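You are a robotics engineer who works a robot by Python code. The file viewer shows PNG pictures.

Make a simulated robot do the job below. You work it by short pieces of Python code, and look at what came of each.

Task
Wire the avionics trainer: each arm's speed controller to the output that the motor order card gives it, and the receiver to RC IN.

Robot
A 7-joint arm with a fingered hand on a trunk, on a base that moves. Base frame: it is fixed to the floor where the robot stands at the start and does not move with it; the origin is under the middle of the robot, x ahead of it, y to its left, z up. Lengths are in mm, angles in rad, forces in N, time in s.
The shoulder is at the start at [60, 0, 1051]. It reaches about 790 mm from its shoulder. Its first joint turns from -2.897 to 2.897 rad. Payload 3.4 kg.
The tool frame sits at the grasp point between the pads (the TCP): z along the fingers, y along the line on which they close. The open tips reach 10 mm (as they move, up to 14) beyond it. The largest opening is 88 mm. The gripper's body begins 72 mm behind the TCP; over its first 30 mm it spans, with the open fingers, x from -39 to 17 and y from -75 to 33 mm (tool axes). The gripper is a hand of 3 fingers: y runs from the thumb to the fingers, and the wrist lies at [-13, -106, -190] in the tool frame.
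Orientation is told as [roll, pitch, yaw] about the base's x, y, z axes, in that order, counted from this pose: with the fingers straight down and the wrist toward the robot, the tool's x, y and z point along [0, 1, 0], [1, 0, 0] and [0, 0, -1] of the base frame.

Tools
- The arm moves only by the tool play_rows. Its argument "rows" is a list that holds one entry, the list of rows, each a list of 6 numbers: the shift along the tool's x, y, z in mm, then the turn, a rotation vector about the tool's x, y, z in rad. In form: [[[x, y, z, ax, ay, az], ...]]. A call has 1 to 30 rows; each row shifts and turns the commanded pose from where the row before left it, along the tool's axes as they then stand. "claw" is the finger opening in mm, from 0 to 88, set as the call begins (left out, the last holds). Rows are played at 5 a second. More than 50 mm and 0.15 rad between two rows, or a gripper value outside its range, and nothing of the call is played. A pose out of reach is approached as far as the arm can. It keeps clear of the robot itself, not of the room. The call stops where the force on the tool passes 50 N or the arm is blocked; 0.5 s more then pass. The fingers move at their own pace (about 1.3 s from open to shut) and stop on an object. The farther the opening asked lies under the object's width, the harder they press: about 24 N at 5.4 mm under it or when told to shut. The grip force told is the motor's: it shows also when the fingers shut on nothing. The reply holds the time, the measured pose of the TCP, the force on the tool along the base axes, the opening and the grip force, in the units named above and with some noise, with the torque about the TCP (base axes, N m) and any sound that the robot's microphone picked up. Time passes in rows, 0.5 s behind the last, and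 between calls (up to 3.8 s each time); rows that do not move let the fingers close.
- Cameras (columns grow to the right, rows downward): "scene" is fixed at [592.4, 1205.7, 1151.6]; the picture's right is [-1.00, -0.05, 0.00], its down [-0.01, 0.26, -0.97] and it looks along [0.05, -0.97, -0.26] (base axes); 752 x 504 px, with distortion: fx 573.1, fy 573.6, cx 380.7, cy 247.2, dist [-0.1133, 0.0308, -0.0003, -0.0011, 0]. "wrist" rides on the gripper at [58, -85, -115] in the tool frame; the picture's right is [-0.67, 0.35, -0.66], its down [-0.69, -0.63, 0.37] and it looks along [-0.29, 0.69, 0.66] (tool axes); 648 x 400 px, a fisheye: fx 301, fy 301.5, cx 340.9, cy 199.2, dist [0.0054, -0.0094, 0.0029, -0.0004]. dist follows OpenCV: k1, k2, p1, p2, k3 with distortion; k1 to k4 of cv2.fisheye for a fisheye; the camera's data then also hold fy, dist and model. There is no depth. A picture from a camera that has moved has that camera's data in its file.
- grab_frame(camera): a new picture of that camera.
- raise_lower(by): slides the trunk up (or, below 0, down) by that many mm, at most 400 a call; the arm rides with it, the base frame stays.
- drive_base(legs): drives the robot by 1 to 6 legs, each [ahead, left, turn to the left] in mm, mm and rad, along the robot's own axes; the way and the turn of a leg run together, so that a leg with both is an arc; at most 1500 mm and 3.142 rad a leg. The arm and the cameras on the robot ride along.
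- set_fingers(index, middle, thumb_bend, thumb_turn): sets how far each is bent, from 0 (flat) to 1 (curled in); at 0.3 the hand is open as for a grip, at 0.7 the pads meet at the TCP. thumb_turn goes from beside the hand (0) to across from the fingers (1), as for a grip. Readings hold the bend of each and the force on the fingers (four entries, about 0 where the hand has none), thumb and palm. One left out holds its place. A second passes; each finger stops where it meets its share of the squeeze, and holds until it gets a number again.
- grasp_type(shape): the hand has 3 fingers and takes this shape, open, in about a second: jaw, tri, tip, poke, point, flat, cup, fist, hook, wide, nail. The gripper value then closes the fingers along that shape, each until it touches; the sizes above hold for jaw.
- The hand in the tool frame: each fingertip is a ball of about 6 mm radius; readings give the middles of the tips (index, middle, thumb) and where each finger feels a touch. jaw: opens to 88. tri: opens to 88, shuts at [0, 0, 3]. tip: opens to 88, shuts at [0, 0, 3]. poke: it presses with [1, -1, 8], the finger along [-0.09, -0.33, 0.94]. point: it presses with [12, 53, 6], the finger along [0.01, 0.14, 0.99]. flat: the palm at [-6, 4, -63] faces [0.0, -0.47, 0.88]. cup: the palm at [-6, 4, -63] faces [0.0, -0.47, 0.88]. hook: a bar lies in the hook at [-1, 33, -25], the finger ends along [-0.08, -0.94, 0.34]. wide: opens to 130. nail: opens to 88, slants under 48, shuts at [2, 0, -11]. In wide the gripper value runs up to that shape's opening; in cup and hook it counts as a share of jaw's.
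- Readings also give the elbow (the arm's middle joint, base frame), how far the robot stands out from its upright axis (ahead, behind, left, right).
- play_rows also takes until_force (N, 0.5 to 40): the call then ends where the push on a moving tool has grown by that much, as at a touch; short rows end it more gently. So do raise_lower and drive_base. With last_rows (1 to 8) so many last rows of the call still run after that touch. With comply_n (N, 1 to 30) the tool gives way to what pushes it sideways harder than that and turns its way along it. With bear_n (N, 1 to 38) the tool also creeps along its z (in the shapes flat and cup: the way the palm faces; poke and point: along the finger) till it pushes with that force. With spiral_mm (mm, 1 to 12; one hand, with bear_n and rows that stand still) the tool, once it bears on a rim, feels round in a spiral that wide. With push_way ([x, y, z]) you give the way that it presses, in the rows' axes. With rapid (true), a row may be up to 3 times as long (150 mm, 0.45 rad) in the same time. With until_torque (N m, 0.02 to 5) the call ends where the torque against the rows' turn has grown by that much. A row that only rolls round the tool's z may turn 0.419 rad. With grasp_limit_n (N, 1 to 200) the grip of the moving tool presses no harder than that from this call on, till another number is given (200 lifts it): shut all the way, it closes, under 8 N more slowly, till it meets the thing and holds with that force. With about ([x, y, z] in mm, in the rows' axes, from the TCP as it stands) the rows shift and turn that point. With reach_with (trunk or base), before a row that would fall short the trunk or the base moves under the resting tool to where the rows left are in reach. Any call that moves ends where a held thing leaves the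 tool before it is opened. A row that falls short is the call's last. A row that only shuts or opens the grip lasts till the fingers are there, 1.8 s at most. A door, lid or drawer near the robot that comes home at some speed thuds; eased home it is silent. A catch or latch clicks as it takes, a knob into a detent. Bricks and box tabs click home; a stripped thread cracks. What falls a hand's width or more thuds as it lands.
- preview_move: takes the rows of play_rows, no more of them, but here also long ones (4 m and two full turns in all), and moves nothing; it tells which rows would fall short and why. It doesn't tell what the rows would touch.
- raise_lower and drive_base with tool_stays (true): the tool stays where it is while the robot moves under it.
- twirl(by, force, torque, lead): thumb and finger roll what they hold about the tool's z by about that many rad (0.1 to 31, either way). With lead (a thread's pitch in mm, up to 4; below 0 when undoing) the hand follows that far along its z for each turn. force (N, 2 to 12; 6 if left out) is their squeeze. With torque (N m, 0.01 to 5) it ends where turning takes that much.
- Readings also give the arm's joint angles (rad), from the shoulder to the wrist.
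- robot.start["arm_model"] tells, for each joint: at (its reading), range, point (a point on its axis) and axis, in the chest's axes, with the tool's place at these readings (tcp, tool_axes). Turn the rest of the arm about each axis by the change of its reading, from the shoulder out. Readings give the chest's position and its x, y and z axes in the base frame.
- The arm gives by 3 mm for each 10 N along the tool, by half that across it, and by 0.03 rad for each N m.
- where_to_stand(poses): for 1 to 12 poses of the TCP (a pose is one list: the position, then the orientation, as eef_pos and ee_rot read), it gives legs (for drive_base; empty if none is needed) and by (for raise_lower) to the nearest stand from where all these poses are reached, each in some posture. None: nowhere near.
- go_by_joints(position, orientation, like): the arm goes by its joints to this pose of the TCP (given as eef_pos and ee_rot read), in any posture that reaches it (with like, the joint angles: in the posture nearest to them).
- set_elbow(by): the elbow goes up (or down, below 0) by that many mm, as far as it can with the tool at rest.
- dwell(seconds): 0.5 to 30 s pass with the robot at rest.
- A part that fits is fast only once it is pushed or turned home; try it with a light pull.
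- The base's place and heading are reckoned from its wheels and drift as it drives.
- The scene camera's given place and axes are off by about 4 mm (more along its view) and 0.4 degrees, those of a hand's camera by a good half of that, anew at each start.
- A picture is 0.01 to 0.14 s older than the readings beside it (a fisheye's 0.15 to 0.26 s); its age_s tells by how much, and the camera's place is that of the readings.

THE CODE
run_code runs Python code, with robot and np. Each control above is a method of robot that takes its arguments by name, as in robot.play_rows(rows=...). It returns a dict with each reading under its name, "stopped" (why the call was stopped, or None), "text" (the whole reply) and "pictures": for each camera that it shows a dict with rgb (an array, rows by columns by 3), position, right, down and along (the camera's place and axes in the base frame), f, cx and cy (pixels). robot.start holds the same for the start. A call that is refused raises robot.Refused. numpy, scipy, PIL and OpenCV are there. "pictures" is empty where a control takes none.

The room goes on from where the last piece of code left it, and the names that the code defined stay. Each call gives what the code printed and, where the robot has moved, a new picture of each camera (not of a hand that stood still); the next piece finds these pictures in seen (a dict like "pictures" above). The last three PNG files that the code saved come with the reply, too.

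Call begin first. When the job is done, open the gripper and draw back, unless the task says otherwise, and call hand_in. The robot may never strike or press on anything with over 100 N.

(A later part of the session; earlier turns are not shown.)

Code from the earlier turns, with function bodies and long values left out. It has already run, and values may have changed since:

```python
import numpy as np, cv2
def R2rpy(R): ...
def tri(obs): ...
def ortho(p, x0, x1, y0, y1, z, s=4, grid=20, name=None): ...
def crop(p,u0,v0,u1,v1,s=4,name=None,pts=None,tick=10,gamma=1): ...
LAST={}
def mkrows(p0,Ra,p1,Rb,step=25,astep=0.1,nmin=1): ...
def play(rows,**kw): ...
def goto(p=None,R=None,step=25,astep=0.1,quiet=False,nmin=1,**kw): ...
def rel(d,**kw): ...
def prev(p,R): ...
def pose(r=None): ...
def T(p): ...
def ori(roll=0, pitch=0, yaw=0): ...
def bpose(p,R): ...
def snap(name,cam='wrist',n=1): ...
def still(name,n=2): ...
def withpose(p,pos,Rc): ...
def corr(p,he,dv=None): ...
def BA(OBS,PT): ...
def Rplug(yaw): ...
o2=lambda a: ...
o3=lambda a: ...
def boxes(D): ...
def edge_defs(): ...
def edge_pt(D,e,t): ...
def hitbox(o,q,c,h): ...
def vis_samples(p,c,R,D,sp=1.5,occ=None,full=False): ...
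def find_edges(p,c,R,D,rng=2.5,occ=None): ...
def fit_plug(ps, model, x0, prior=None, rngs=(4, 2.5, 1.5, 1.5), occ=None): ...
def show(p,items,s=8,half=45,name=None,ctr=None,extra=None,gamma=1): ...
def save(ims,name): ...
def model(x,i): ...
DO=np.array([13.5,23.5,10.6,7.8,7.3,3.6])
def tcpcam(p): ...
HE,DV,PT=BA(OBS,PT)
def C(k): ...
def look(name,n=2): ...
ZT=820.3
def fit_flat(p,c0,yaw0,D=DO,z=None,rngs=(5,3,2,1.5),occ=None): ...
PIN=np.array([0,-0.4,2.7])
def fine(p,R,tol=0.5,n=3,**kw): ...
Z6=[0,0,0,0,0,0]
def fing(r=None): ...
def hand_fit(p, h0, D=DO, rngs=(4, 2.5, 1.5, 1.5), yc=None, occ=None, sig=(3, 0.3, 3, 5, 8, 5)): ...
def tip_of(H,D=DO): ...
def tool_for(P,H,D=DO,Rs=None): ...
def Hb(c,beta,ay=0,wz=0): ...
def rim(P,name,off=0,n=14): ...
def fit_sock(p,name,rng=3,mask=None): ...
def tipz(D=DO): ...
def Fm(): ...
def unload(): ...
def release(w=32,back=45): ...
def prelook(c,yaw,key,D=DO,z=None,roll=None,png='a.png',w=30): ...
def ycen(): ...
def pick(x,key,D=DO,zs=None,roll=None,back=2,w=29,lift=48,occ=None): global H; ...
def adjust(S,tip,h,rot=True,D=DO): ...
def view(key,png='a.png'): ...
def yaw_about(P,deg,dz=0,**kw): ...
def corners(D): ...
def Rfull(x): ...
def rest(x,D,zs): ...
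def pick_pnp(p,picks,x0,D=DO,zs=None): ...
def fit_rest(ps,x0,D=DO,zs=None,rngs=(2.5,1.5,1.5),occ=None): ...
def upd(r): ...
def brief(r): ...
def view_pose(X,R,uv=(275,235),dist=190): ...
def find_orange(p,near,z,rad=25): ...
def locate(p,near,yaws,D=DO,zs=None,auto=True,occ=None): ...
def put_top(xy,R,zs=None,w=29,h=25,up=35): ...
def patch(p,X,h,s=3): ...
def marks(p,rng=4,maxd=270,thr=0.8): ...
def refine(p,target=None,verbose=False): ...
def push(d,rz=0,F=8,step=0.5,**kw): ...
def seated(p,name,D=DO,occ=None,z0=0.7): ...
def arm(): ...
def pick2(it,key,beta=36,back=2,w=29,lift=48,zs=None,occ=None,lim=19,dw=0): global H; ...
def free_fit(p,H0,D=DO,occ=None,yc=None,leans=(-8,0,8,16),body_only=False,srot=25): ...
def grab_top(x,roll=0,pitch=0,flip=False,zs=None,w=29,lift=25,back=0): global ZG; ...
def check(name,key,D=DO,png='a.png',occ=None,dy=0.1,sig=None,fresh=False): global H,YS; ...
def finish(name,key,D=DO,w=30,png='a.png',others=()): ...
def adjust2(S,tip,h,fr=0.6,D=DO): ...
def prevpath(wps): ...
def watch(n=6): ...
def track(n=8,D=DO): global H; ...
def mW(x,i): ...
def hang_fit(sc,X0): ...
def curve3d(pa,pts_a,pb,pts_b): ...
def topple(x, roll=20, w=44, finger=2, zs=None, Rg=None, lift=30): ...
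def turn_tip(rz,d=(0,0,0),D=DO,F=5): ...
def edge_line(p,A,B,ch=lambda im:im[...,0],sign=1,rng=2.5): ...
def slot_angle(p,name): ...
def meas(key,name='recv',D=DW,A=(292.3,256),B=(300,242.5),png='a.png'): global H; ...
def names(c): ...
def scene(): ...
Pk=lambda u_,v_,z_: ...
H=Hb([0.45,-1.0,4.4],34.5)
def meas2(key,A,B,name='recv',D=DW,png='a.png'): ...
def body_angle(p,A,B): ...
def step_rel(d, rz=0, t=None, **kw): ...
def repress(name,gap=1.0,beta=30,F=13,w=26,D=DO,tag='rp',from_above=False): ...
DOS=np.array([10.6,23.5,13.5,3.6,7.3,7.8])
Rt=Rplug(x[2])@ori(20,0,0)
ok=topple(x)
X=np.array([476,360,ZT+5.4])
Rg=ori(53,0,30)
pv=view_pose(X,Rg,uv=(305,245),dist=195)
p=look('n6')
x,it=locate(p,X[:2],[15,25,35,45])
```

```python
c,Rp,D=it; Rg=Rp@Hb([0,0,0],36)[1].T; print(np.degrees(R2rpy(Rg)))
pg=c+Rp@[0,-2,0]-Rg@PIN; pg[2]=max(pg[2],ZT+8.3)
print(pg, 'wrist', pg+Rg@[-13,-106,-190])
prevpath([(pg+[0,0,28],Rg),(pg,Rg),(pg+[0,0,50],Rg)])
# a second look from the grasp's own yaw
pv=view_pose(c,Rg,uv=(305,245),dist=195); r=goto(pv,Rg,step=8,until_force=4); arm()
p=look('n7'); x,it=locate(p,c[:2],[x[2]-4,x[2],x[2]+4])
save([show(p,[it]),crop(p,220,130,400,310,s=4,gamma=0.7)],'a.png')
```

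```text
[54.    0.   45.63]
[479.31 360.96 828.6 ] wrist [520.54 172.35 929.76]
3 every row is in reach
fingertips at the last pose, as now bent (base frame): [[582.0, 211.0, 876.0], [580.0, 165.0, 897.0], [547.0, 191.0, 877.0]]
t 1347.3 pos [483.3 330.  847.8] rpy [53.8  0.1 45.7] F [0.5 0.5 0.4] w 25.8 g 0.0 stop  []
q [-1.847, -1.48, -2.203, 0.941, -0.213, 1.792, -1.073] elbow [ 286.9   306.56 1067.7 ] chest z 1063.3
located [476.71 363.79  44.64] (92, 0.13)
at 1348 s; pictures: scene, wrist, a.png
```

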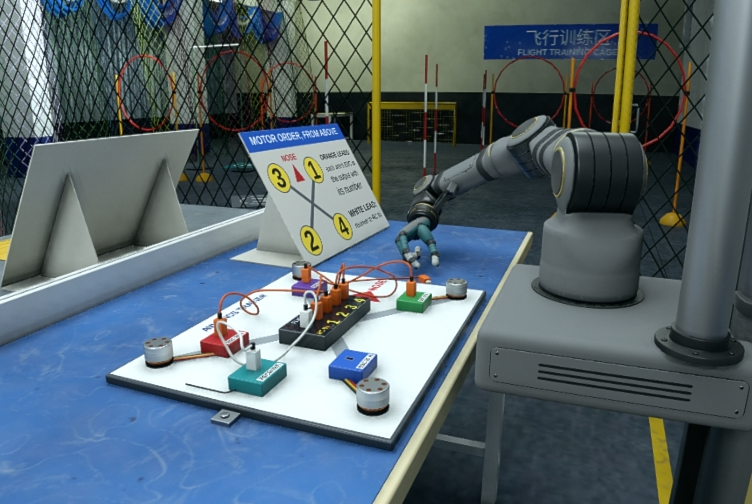

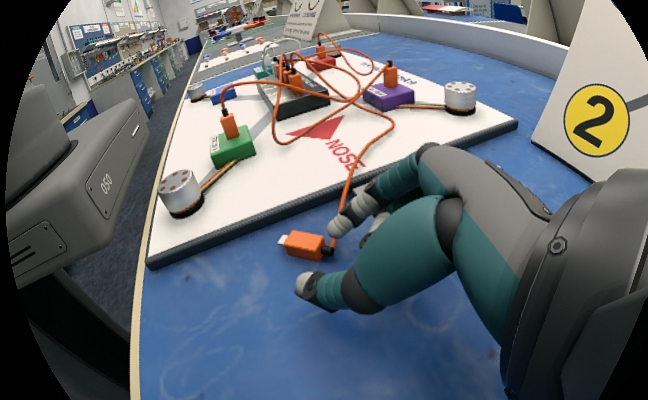

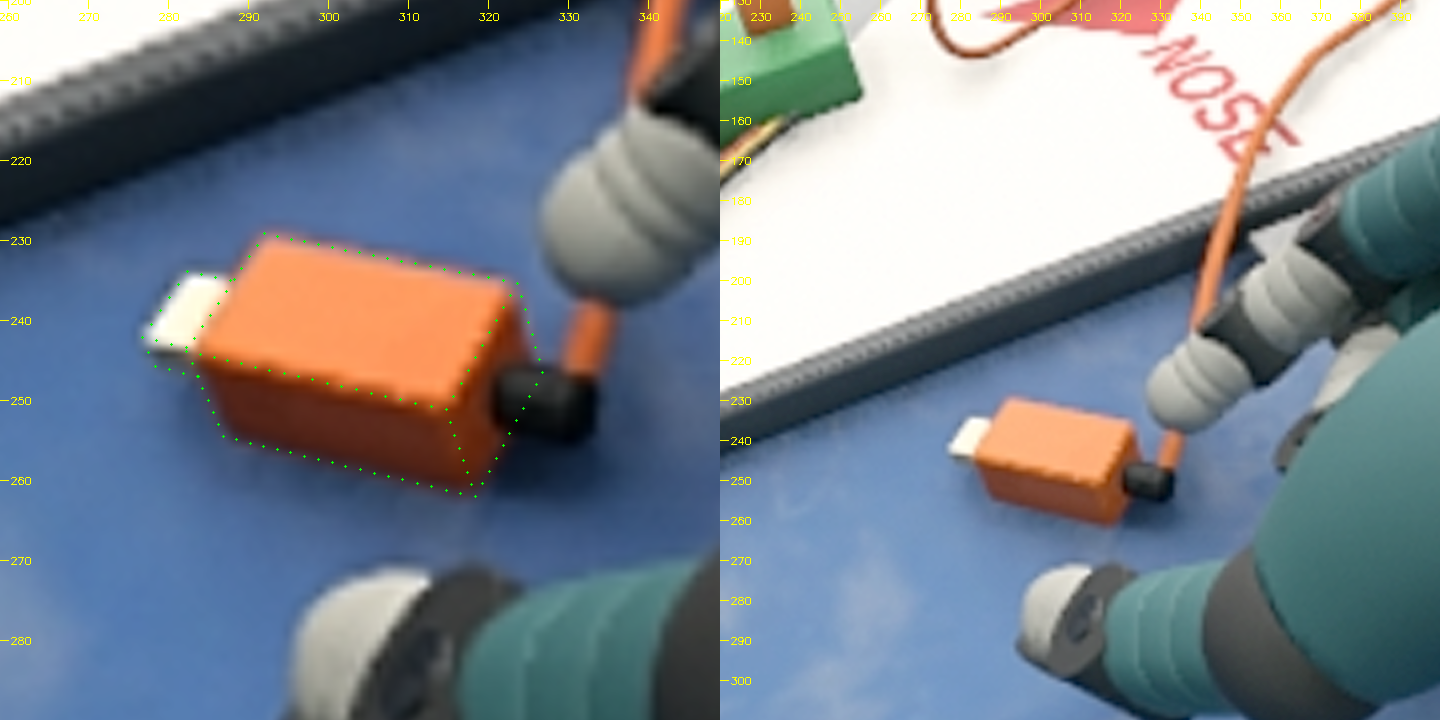

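```python
it2=(np.array([476.4,363.7,ZT+5.4]),Rplug(45.1),DO)
ok=pick2(it2,'n8',beta=36,w=27,back=2,lim=19); print(ok); print(H); fing()
```

```text
grasp pose [479.65 361.03 828.6 ] [54.   0.  45.1]
t 1351.8 pos [479.2 361.8 837.3] rpy [54.3 -0.2 44.9] F [0.4 0.3 0.6] w 25.8 g 0.1 stop  []
q [-1.801, -1.414, -2.246, 1.152, -0.155, 1.651, -1.068] elbow [ 274.18  305.95 1079.1 ] chest z 1059.7
t 1355.0 pos [479.5 360.6 829.1] rpy [53.7  0.  45. ] F [ 1.1 -0.8  1.1] w 25.3 g 0.1 stop stopped in row 14: the force on the tool changed by as much  []
tips [[-0.5, 20.7, 3.8], [-7.2, -4.7, -39.4], [1.0, -19.5, 3.0]] ff [0.4, 0.1, 0.1, 0.0, 1.0, 0.0] touch [[-3.3, 21.1, 9.4], None, [-3.9, -22.0, 10.0]] M [0.0, 0.03, 0.01]
t 1357.2 pos [479.4 360.7 829. ] rpy [53.7  0.  45. ] F [-0.1  0.4  2. ] w 5.3 g 9.0 stop  []
tips [[0.9, 7.6, 3.9], [-7.0, -3.3, -45.3], [1.2, -13.2, 2.2]] ff [9.9, 0.1, 0.1, 0.1, 10.3, 0.1] touch [[1.0, 6.1, 4.4], None, [-0.1, -8.4, 2.5]] M [0.02, 0.0, -0.03]
t 1359.0 pos [479.6 361.5 876.1] rpy [53.7  0.  45. ] F [-0.3  0.4  0. ] w 5.2 g 8.3 stop  []
tips [[0.9, 7.6, 3.9], [-8.0, -2.7, -48.9], [-0.1, -12.7, 2.6]] ff [9.0, 0.0, 0.0, 0.1, 8.9, 0.1] touch [[0.2, 4.6, 4.1], None, [-0.5, -9.5, 3.2]] M [0.0, 0.0, 0.02]
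hand fit [ 0.4   0.    1.36 -0.02 -1.87  0.25] (51, 0.13) c [ 0.4  -1.3   5.36] beta 34.1 a_y 0.2 w [-0.  1. -0.] tip [11.09 -1.25 21.12]
True
(array([ 0.4 , -1.3 ,  5.36]), array([[-0.  ,  0.56,  0.83],
       [ 1.  ,  0.  ,  0.  ],
       [-0.  ,  0.83, -0.56]]))
tips [[0.9, 7.6, 3.9], [-8.0, -2.7, -48.9], [1.0, -12.7, 3.1]] ff [9.0, 0.0, 0.0, 0.0, 8.9, 0.0] touch [[2.0, 5.9, 4.1], None, [0.4, -8.5, 3.5]] M [-0.02, 0.0, 0.02]
at 1359 s; pictures: scene, wrist, a.png
```

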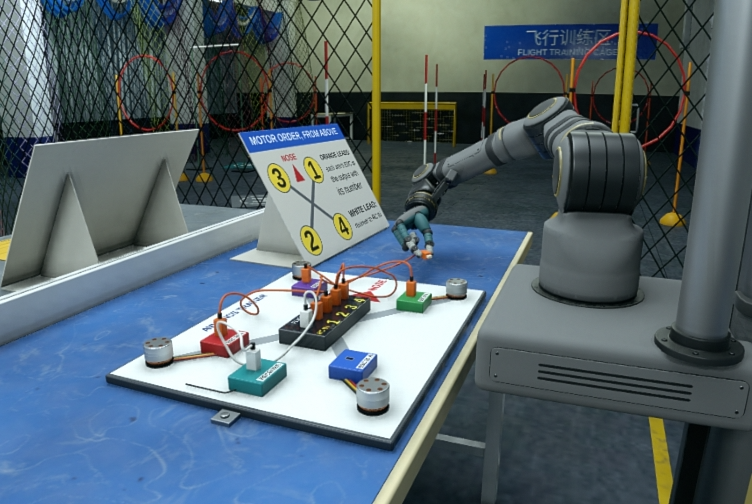

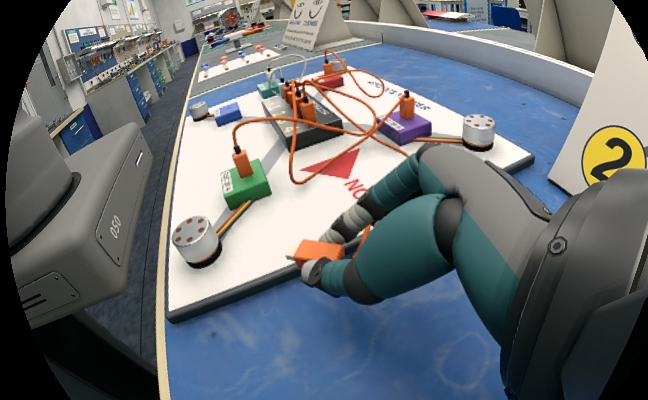

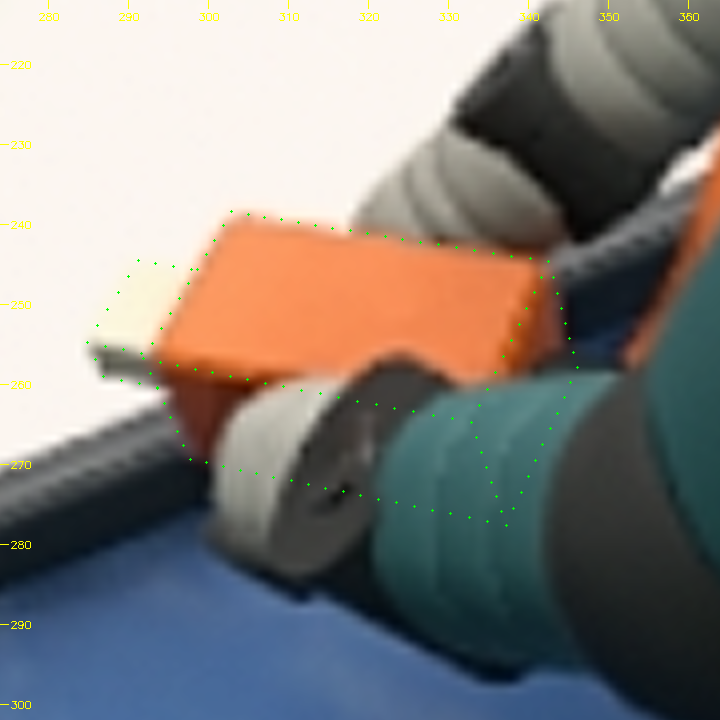

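```python
p0,R=pose()
r=goto(np.array([479.5,360.7,838.]),Rg,step=6,until_force=3)
r=goto(np.array([479.5,360.7,827.]),Rg,step=0.8,until_force=1.5); fing()
r=play([Z6]*4,claw=22); brief(r); fing()
p=look('n9'); 
x,it=locate(p,[476,363],[41,45,49],auto=False)
save([show(p,[it]),crop(p,260,190,380,310,s=6,gamma=0.7)],'a.png')
p0,R=pose(); print('plug in tool',R.T@(it[0]-p0))
```

```text
t 1361.7 pos [479.3 360.9 839.9] rpy [54.1  0.2 45.8] F [-0.3  0.1 -0.3] w 5.0 g 8.8 stop  []
t 1365.4 pos [482.3 360.5 830.2] rpy [54.1  0.2 45.8] F [0.2 0.1 1.5] w 5.0 g 8.4 stop stopped in row 16: the force on the tool changed by as much  []
tips [[0.9, 7.6, 3.9], [-8.0, -2.7, -48.9], [1.0, -12.7, 3.1]] ff [10.4, 0.0, 0.0, 0.1, 8.9, 0.1] touch [[-0.3, 5.7, 6.5], None, [1.3, -8.2, 3.5]] M [-0.02, -0.01, -0.01]
t 1367.7 pos [482.3 360.5 830.5] rpy [54.1  0.2 45.8] F [0.3 1.6 2.2] w 23.2 g 0.2 stop  []
tips [[-0.9, 17.5, 3.0], [-7.4, -2.7, -40.2], [-0.4, -20.3, 3.5]] ff [0.5, 0.1, 0.0, 0.0, 1.9, 0.0] touch [[-5.5, 18.4, 8.5], None, [-4.3, -22.6, 10.7]] M [-0.01, 0.02, 0.0]
located [476.31 362.56  33.87] (49, 0.31)
plug in tool [-0.4  -2.32  7.82]
at 1368 s; pictures: scene, wrist, a.png
```

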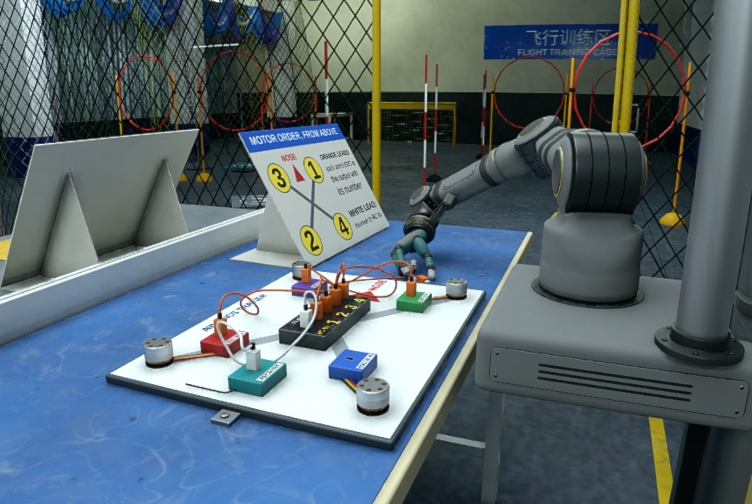

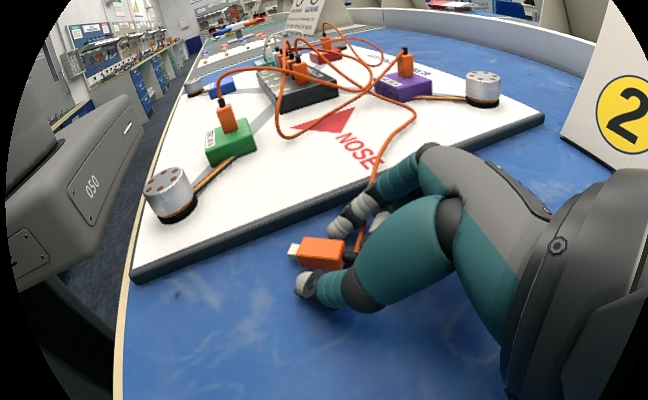

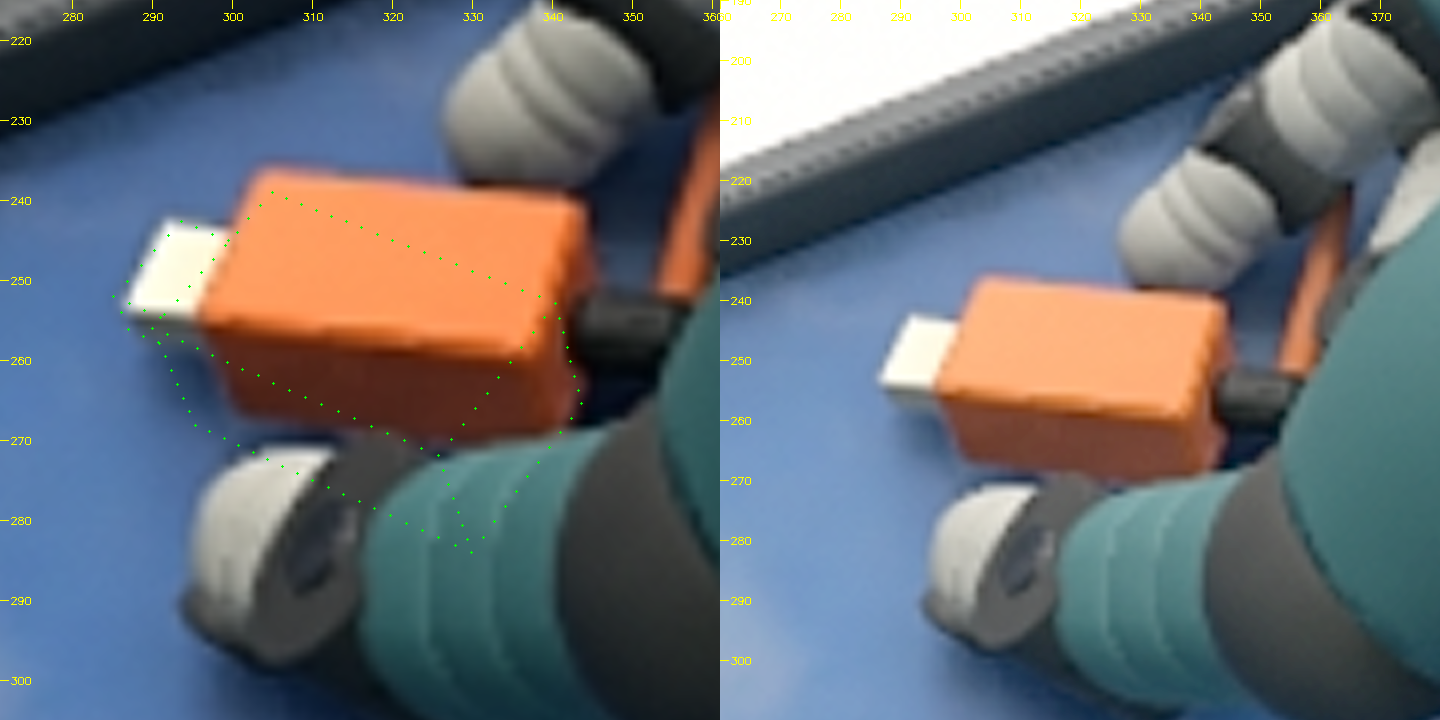

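```python
x,it=locate(p,[479,364.5],[44,47,50],auto=False)
x2,it_2=locate(p,[479,364.5],[44,47,50],auto=True)
save([show(p,[it]),show(p,[it_2])],'a.png')
p0,R=pose(); print('plug in tool',R.T@(it[0]-p0), R.T@(it_2[0]-p0), PIN); arm()
```

```text
located [480.35 366.08  51.83] (94, 0.24)
located [480.35 366.08  51.82] (94, 0.24)
plug in tool [-0.64  3.02  7.45] [-0.64  3.02  7.45] [ 0.  -0.4  2.7]
q [-1.813, -1.45, -2.227, 1.115, -0.195, 1.663, -1.065] elbow [ 277.89  304.52 1072.5 ] chest z 1059.8
at 1368 s; pictures: a.png
```

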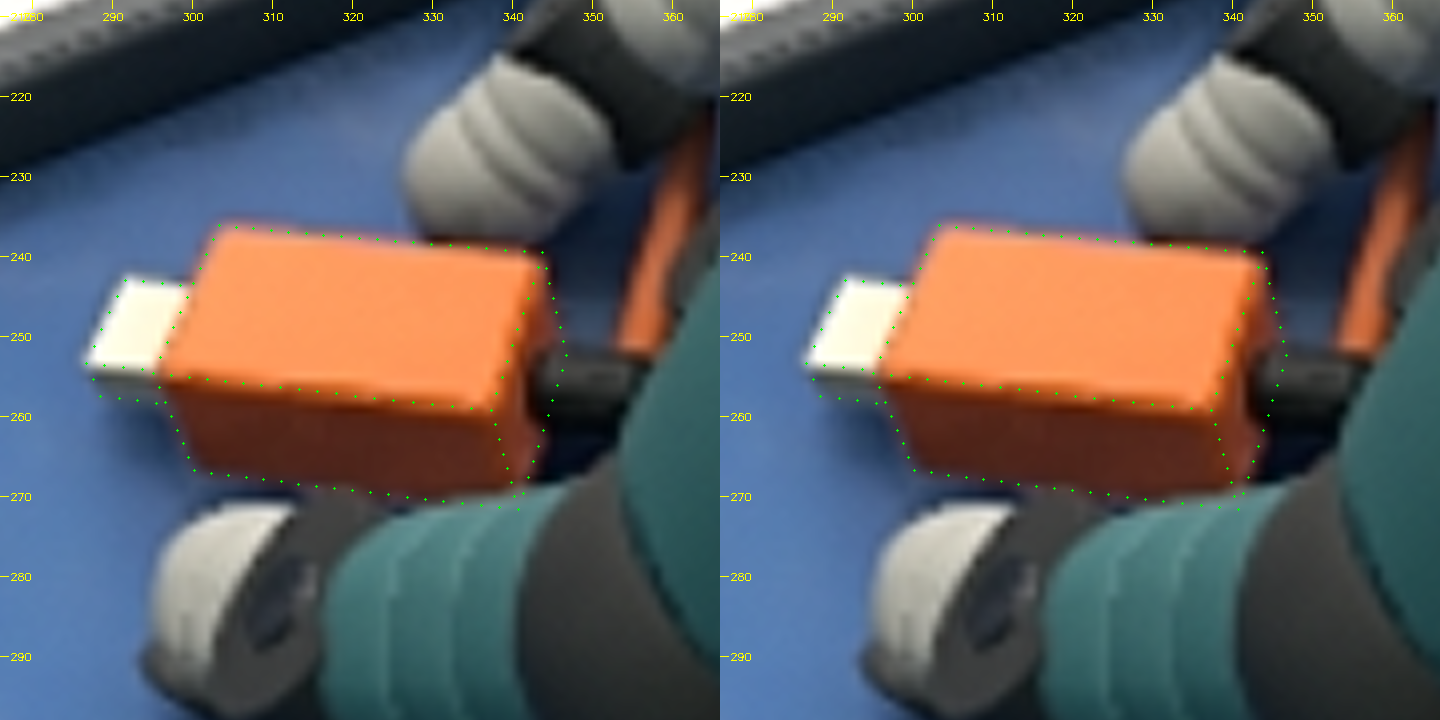

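```python
r=rel([0,0,14],step=5,claw=27)
Rg=Rplug(51.5)@Hb([0,0,0],36)[1].T
pv=view_pose(np.array([480,365,ZT+5.4]),Rg,uv=(305,245),dist=192); r=goto(pv,Rg,step=6,until_force=4); arm()
p=look('n10'); x,it=locate(p,[480,365],[48,52,56])
save([show(p,[it])],'b.png')
ok=pick2(it,'n11',beta=36,w=27,back=2,lim=19); print(ok); print(H); fing()
```

```text
t 1369.4 pos [479.6 359.3 842.8] rpy [54.1  0.2 45.8] F [-1.1  0.4 -0.2] w 29.5 g 0.0 stop  []
t 1371.1 pos [490.  336.3 846.4] rpy [53.8 -0.6 51.3] F [0.7 0.4 0.4] w 29.6 g 0.1 stop  []
q [-1.969, -1.48, -2.309, 0.843, -0.15, 1.861, -1.164] elbow [ 313.63  323.41 1066.7 ] chest z 1065.7
located [479.72 365.97  51.51] (93, 0.12)
grasp pose [483.25 363.68 828.6 ] [54.    0.   51.51]
t 1375.5 pos [483.9 362.8 836. ] rpy [53.9  0.1 51.8] F [-0.5  0.   0.3] w 29.6 g 0.0 stop  []
q [-1.934, -1.473, -2.323, 1.007, -0.168, 1.726, -1.166] elbow [ 306.07  320.15 1086.9 ] chest z 1084.0
t 1378.3 pos [483.5 362.7 829.5] rpy [53.9  0.1 51.3] F [ 1.8 -0.1  0.9] w 27.3 g 0.0 stop stopped in row 11: the force on the tool changed by as much  []
tips [[-0.3, 18.4, 3.0], [-7.4, -2.7, -40.2], [0.6, -18.8, 3.8]] ff [0.1, 0.1, 0.0, 0.1, 1.3, 0.0] touch [None, None, [-3.9, -21.1, 8.4]] M [-0.03, 0.01, -0.01]
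t 1381.6 pos [482.9 363.8 830.5] rpy [53.9  0.1 51.3] F [ 0.3 -0.1  0.8] w 10.2 g 19.4 stop  []
tips [[-0.3, 10.4, 2.8], [-6.5, -3.4, -46.9], [-0.4, -9.3, 1.7]] ff [17.8, 0.0, 0.0, 0.1, 18.1, 0.0] touch [[0.7, 8.8, 2.6], None, [-0.3, -5.9, 1.9]] M [0.0, 0.03, 0.0]
t 1383.3 pos [483.3 365.  876.6] rpy [54.2 -0.2 51.3] F [-0.4  0.5  0. ] w 10.2 g 18.9 stop  []
tips [[-0.3, 10.4, 2.8], [-6.8, -1.9, -50.1], [-0.4, -9.3, 1.7]] ff [17.6, 0.0, 0.1, 0.1, 17.7, 0.0] touch [[0.6, 7.9, 2.7], None, [-0.1, -6.7, 1.7]] M [0.01, -0.02, 0.0]
hand fit [ 0.15  0.    1.78  0.05 -2.83 -0.24] (56, 0.3) c [0.15 1.15 5.78] beta 33.2 a_y -0.2 w [0. 1. 0.] tip [10.57  1.09 21.73]
True
(array([0.15, 1.15, 5.78]), array([[ 0.  ,  0.55,  0.84],
       [ 1.  , -0.  , -0.  ],
       [ 0.  ,  0.84, -0.55]]))
tips [[-0.3, 10.4, 2.8], [-6.8, -1.9, -50.1], [-0.4, -9.3, 1.7]] ff [17.6, 0.0, 0.1, 0.0, 17.5, 0.0] touch [[0.2, 7.7, 3.7], None, [-0.2, -5.4, 2.0]] M [0.0, 0.01, 0.03]
at 1384 s; pictures: scene, wrist, b.png, a.png
```

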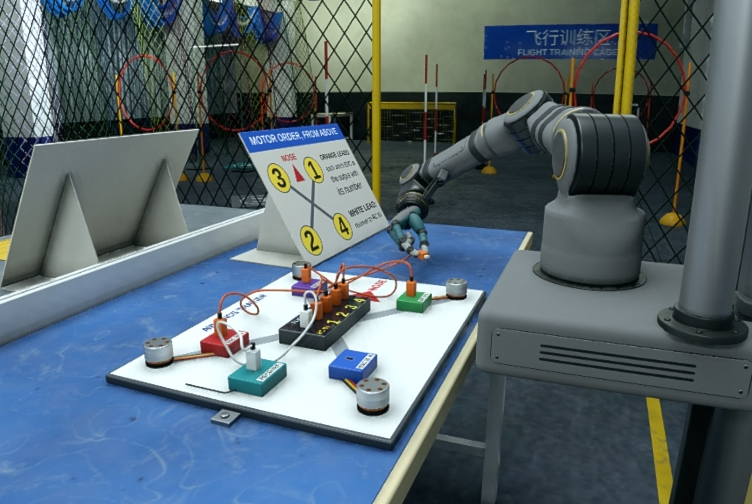

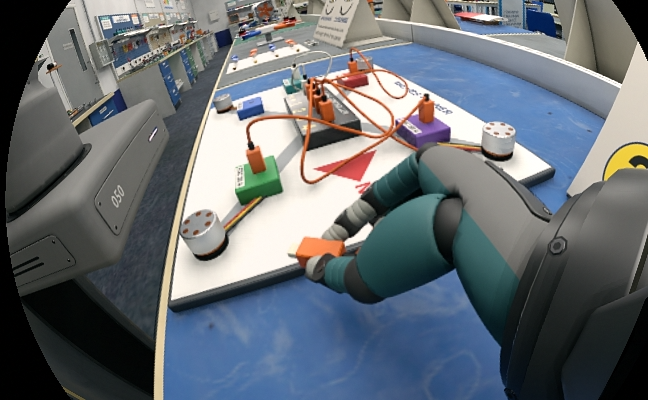

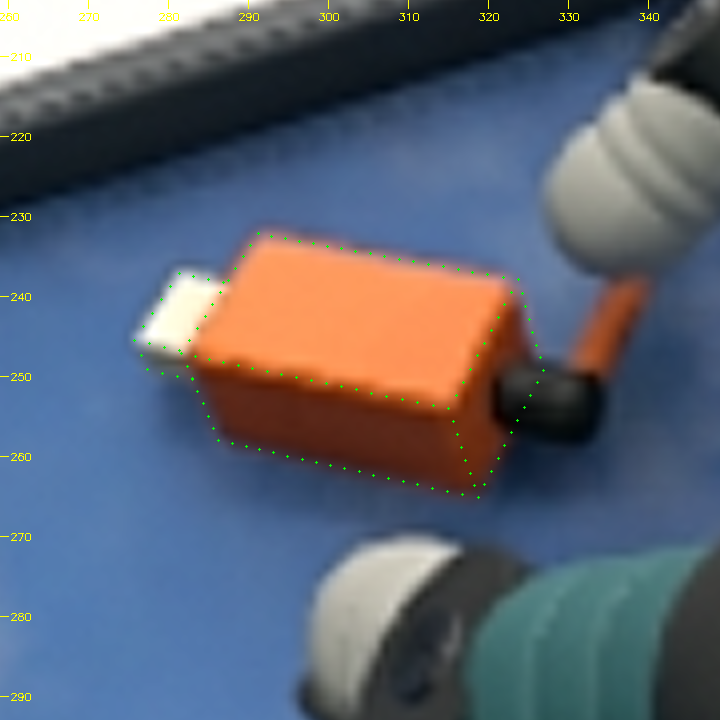

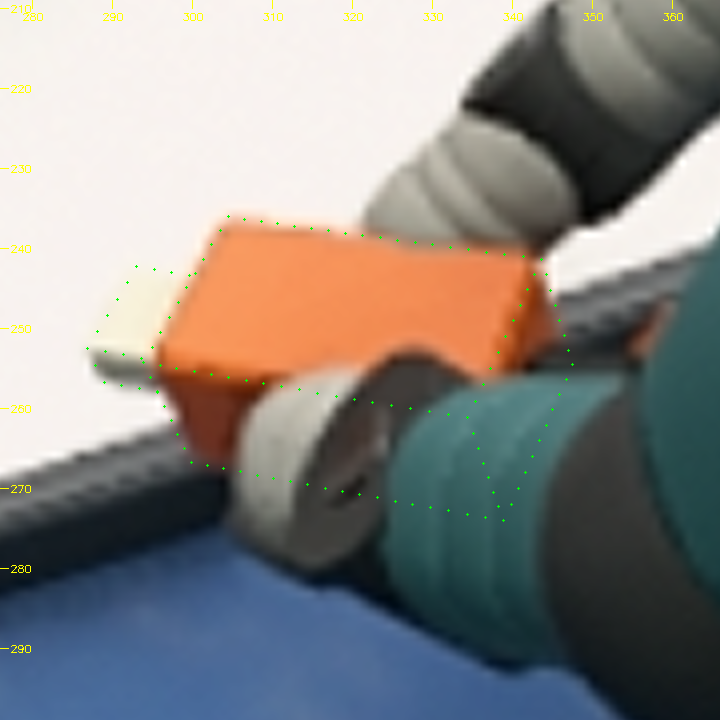

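```python
save([crop(p,230,50,470,210,s=6,gamma=0.8)],'a.png')
Pb,Rb=tool_for(PT['blue']+[0,0,20],H); print(Pb,np.degrees(R2rpy(Rb)),'wrist',Pb+Rb@[-13,-106,-190], LAST['elbow'] if 'elbow' in LAST else None)
print([k for k in LAST.keys()])
prevpath([(np.array([520,400,915.]),ori(40,0,25)),(np.array([550,470,950.]),ori(10,0,5)),(np.array([545,560,960.]),ori(-20,0,0)),(np.array([510,660,945.]),Rb),(Pb+[0,0,20],Rb),(Pb-[0,0,28],Rb)])
```

```text
[454.81 764.07 894.4 ] [-33.17  -0.17  -1.02] wrist [ 349.98  859.03 1060.22] [379.3, 208.7, 1115.8]
['stopped', 'text', 'clock', 'eef_pos', 'ee_rot', 'force', 'moment', 'gripper_width', 'grasp_force', 'shape', 'bend', 'finger forces', 'fingertips', 'joint angles', 'elbow', 'trunk travel left (down, up)', 'robot x, y, heading', 'stands out', 'chest position', 'chest axes', 'arm_model', "joints allow a turn about the tool's z of", 'stopped in row 9', 'stopped in row 11', 'stopped in row 13', 'heard', 'stopped in row 15', 'stopped in row 14', 'stopped in row 12', 'stopped in row 10', 'stopped in row 8', 'stopped in row 20', 'stopped in row 16', 'stopped in row 21', 'out of reach, approached as far as the arm can', 'stopped in row 18', 'stopped in row 7', 'stopped in row 25', 'stopped in row 6', 'mean force', 'touch']
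10 every row is in reach
fingertips at the last pose, as now bent (base frame): [[674.0, 583.0, 864.0], [670.0, 609.0, 912.0], [655.0, 590.0, 865.0]]
at 1384 s; pictures: scene, wrist, a.png
```

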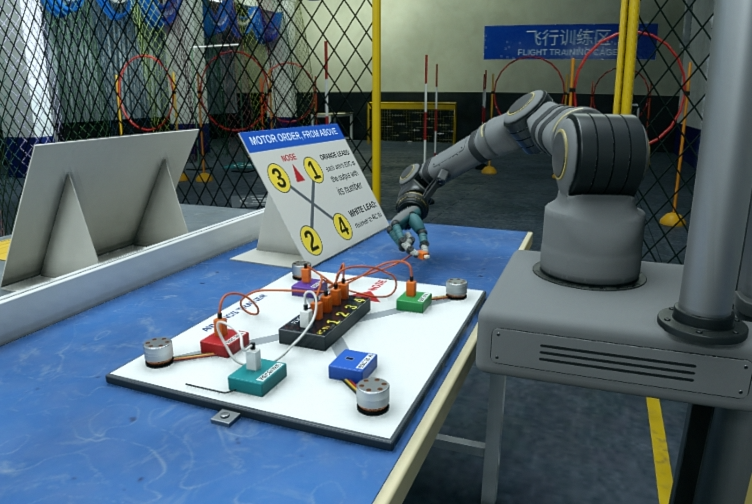

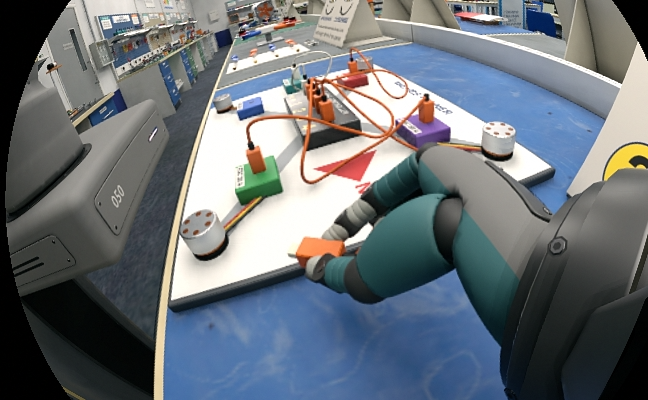

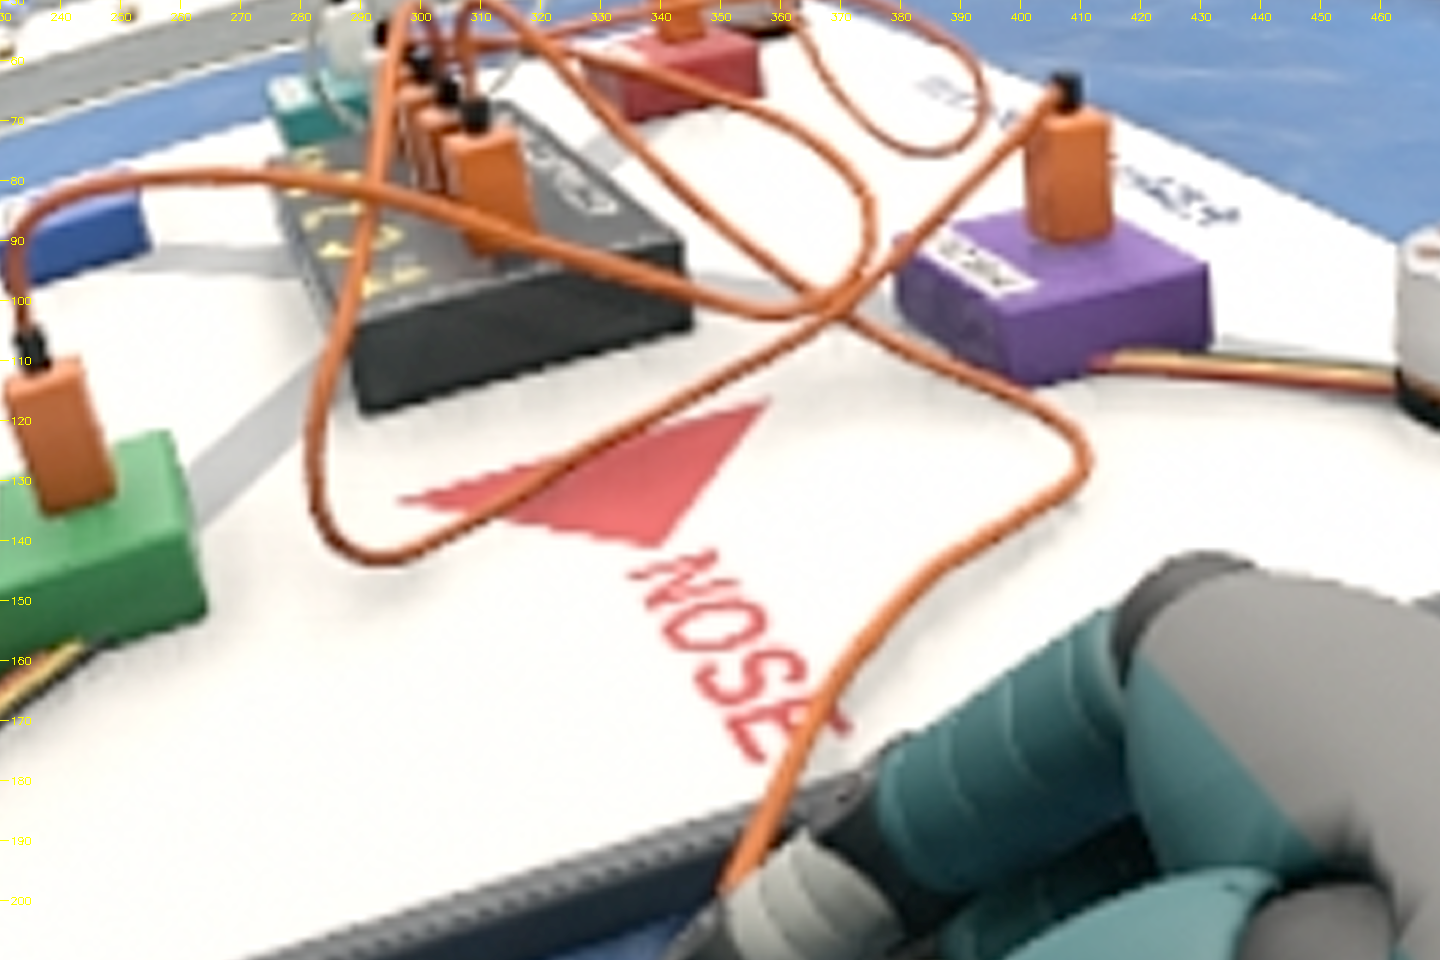

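```python
r=goto(np.array([520,400,915.]),ori(40,0,25),step=10,astep=0.08,until_force=3); fing()
if not r['stopped']:
    r=goto(np.array([550,470,950.]),ori(10,0,5),step=10,astep=0.08,until_force=3); fing()
arm(); p=look('c1'); print(Fm())
save([crop(p,260,190,380,310,s=6,gamma=0.7)],'a.png')
```

```text
t 1386.9 pos [520.5 399.3 916.7] rpy [39.9  0.3 25. ] F [ 0.2  0.5 -0.2] w 10.2 g 19.1 stop  []
tips [[-0.3, 10.4, 2.8], [-6.8, -1.9, -50.1], [-0.4, -9.3, 1.7]] ff [17.4, 0.1, 0.0, 0.0, 17.5, 0.0] touch [[0.6, 8.2, 3.2], None, [0.0, -5.6, 2.9]] M [-0.01, 0.01, -0.01]
t 1390.8 pos [549.2 468.1 949.7] rpy [10.  -0.1  5.3] F [ 0.5 -0.4 -0.2] w 10.2 g 18.9 stop  []
tips [[-0.3, 10.4, 2.8], [-6.8, -1.9, -50.1], [-0.4, -9.3, 1.7]] ff [17.1, 0.1, 0.0, 0.1, 17.2, 0.0] touch [[0.4, 7.9, 3.4], None, [-0.3, -5.9, 1.7]] M [0.02, 0.03, -0.02]
q [-1.328, -0.421, -1.724, 2.309, 0.227, 0.298, -0.761] elbow [ 199.3   439.17 1316.3 ] chest z 1081.5
[0.41 0.18 0.22]
at 1392 s; pictures: scene, wrist, a.png
```

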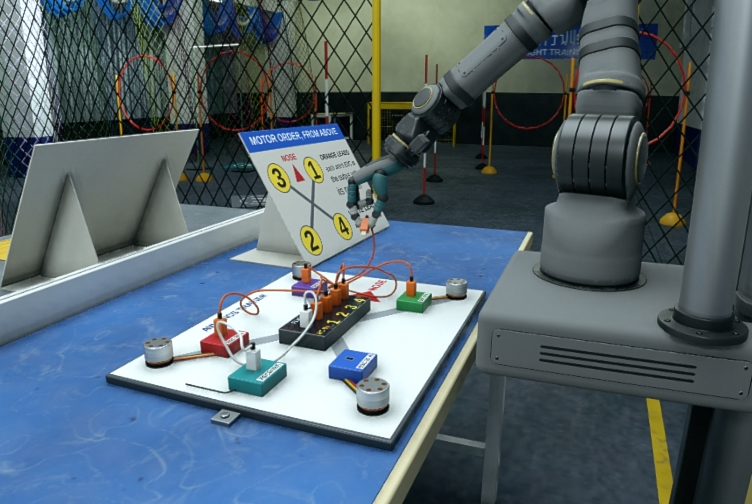

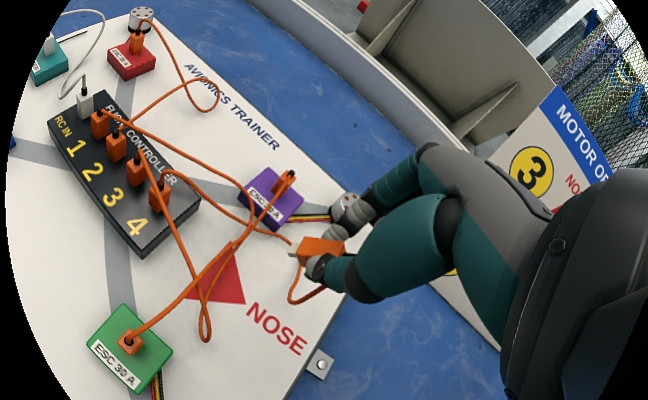

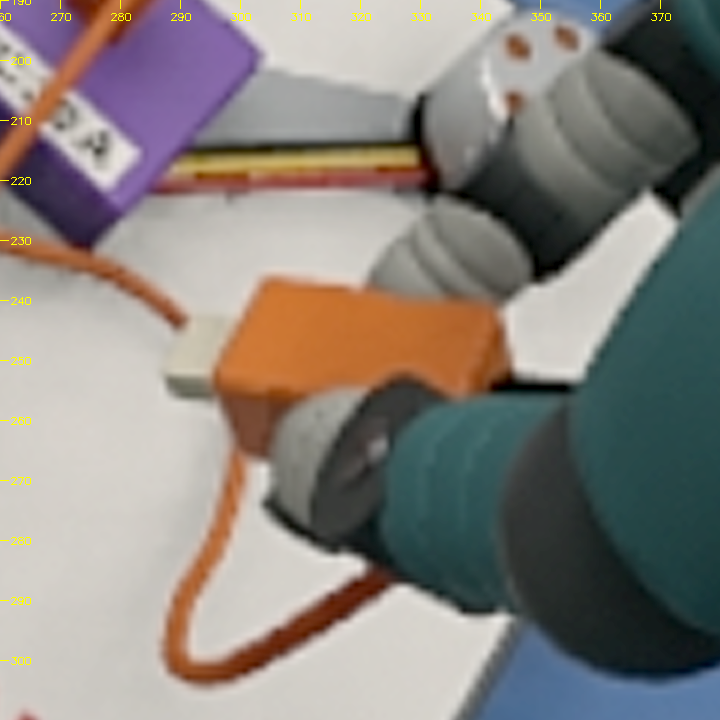

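```python
r=goto(np.array([545,560,960.]),ori(-20,0,0),step=8,astep=0.06,until_force=3); fing(); arm()
if not r['stopped']:
    r=goto(np.array([510,650,950.]),Rb,step=8,astep=0.06,until_force=3); fing()
arm(); p=look('c2'); print(Fm())
save([crop(p,260,190,380,310,s=6,gamma=0.7), crop(scene(),230,200,430,380,s=4,gamma=0.8)],'a.png')
```

```text
t 1396.1 pos [545.9 561.3 959.2] rpy [-19.9  -0.2  -0.2] F [ 0.2  0.7 -0.3] w 10.2 g 18.4 stop  []
tips [[1.7, 10.7, 2.7], [-6.8, -1.9, -50.1], [-0.4, -9.3, 1.7]] ff [16.9, 0.1, 0.1, 0.0, 17.0, 0.0] touch [[0.5, 7.8, 3.4], None, [0.3, -5.2, 2.0]] M [-0.02, -0.01, -0.02]
q [-0.016, -0.068, 0.232, 2.452, -1.239, 0.428, 1.203] elbow [ 206.87  561.5  1348.3 ] chest z 1081.6
t 1400.5 pos [508.8 651.1 951. ] rpy [-33.2  -0.2  -1.3] F [ 0.   0.3 -0.6] w 10.2 g 18.6 stop  []
tips [[1.7, 10.7, 2.7], [-6.8, -1.9, -50.1], [-0.4, -9.3, 1.7]] ff [17.0, 0.1, 0.0, 0.0, 17.0, 0.1] touch [[0.2, 7.5, 2.8], None, [0.6, -5.7, 1.8]] M [0.0, 0.03, -0.03]
q [-0.274, 0.136, 0.482, 2.344, -1.22, 0.969, 1.454] elbow [ 252.61  589.16 1341.6 ] chest z 1081.6
[-0.14 -0.39 -0.13]
at 1402 s; pictures: scene, wrist, a.png
```

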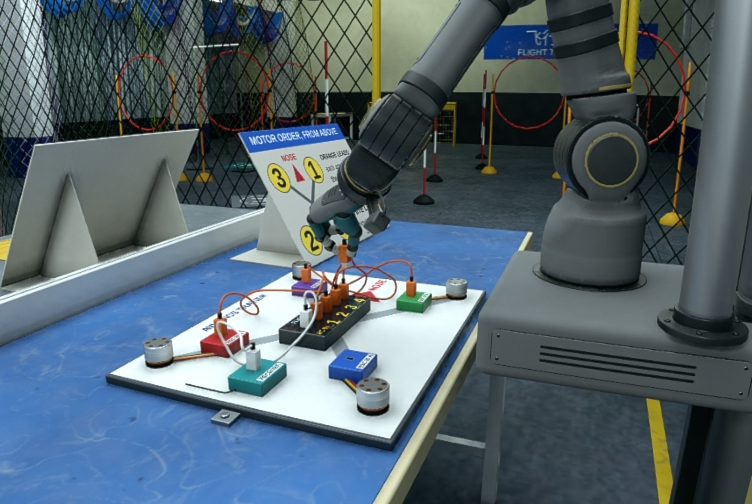

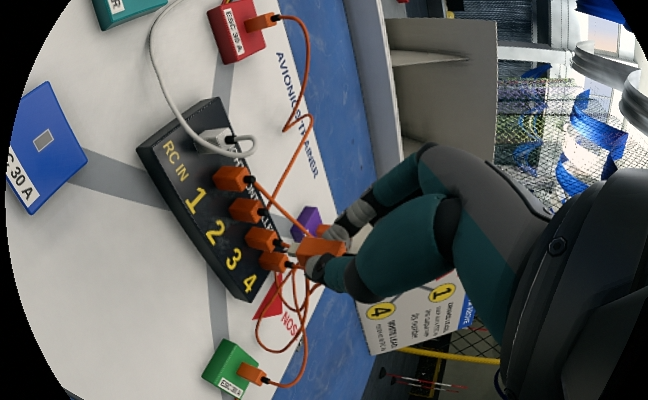

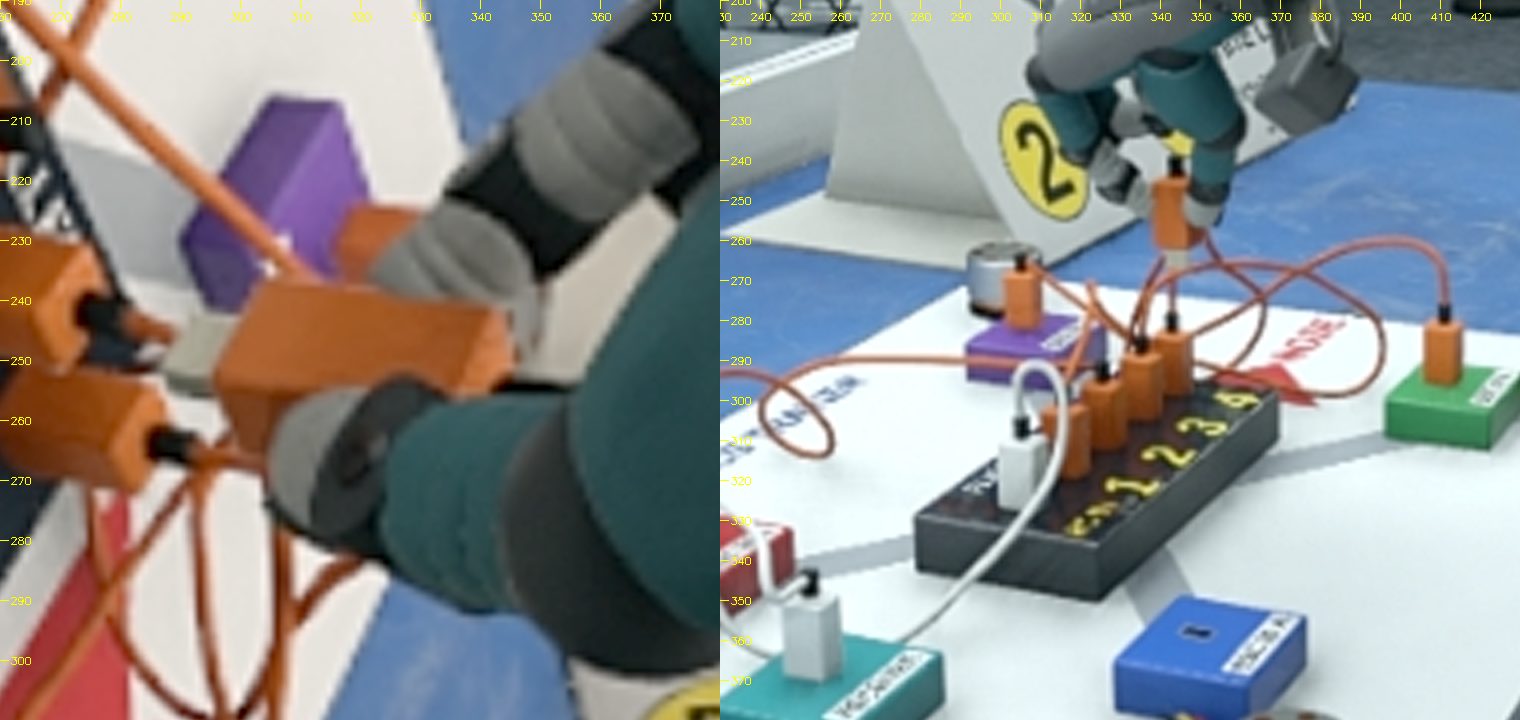

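```python
r=goto(np.array([478,715,925.]),Rb,step=5,until_force=2.5); fing(); print(Fm())
p=look('c3'); c1=crop(scene(),230,200,430,380,s=4,gamma=0.8)
if not r['stopped'] and np.linalg.norm(Fm())<2:
    r=goto(Pb+[0,0,6],Rb,step=4,until_force=2.5); fing()
arm(); p=look('c4'); print(Fm())
save([c1, crop(scene(),230,220,430,400,s=4,gamma=0.8)],'a.png')
```

```text
t 1405.3 pos [477.9 715.  924.6] rpy [-33.3  -0.3  -0.9] F [-0.8  0.7 -0.5] w 10.2 g 18.9 stop  []
tips [[1.7, 10.7, 2.7], [-6.8, -1.9, -50.1], [-0.4, -9.3, 1.7]] ff [17.0, 0.0, 0.0, 0.0, 17.0, 0.1] touch [[-0.1, 7.8, 2.6], None, [0.6, -4.6, 1.5]] M [-0.04, -0.04, -0.01]
[ 0.16 -0.12  0.17]
t 1411.1 pos [455.7 763.3 899.9] rpy [-33.1   0.1  -0.8] F [ 0.2 -0.2  0.1] w 10.3 g 18.9 stop  []
tips [[1.7, 10.7, 2.7], [-6.8, -1.9, -50.1], [-0.4, -9.3, 1.7]] ff [17.2, 0.0, 0.1, 0.1, 17.2, 0.0] touch [[-0.7, 6.9, 4.1], None, [-0.3, -5.9, 1.8]] M [0.05, -0.01, 0.0]
q [-0.572, 0.506, 0.572, 2.117, -1.206, 1.246, 1.74] elbow [ 309.12  649.46 1299.1 ] chest z 1083.4
[-0.21 -0.03 -0.04]
at 1412 s; pictures: scene, wrist, a.png
```

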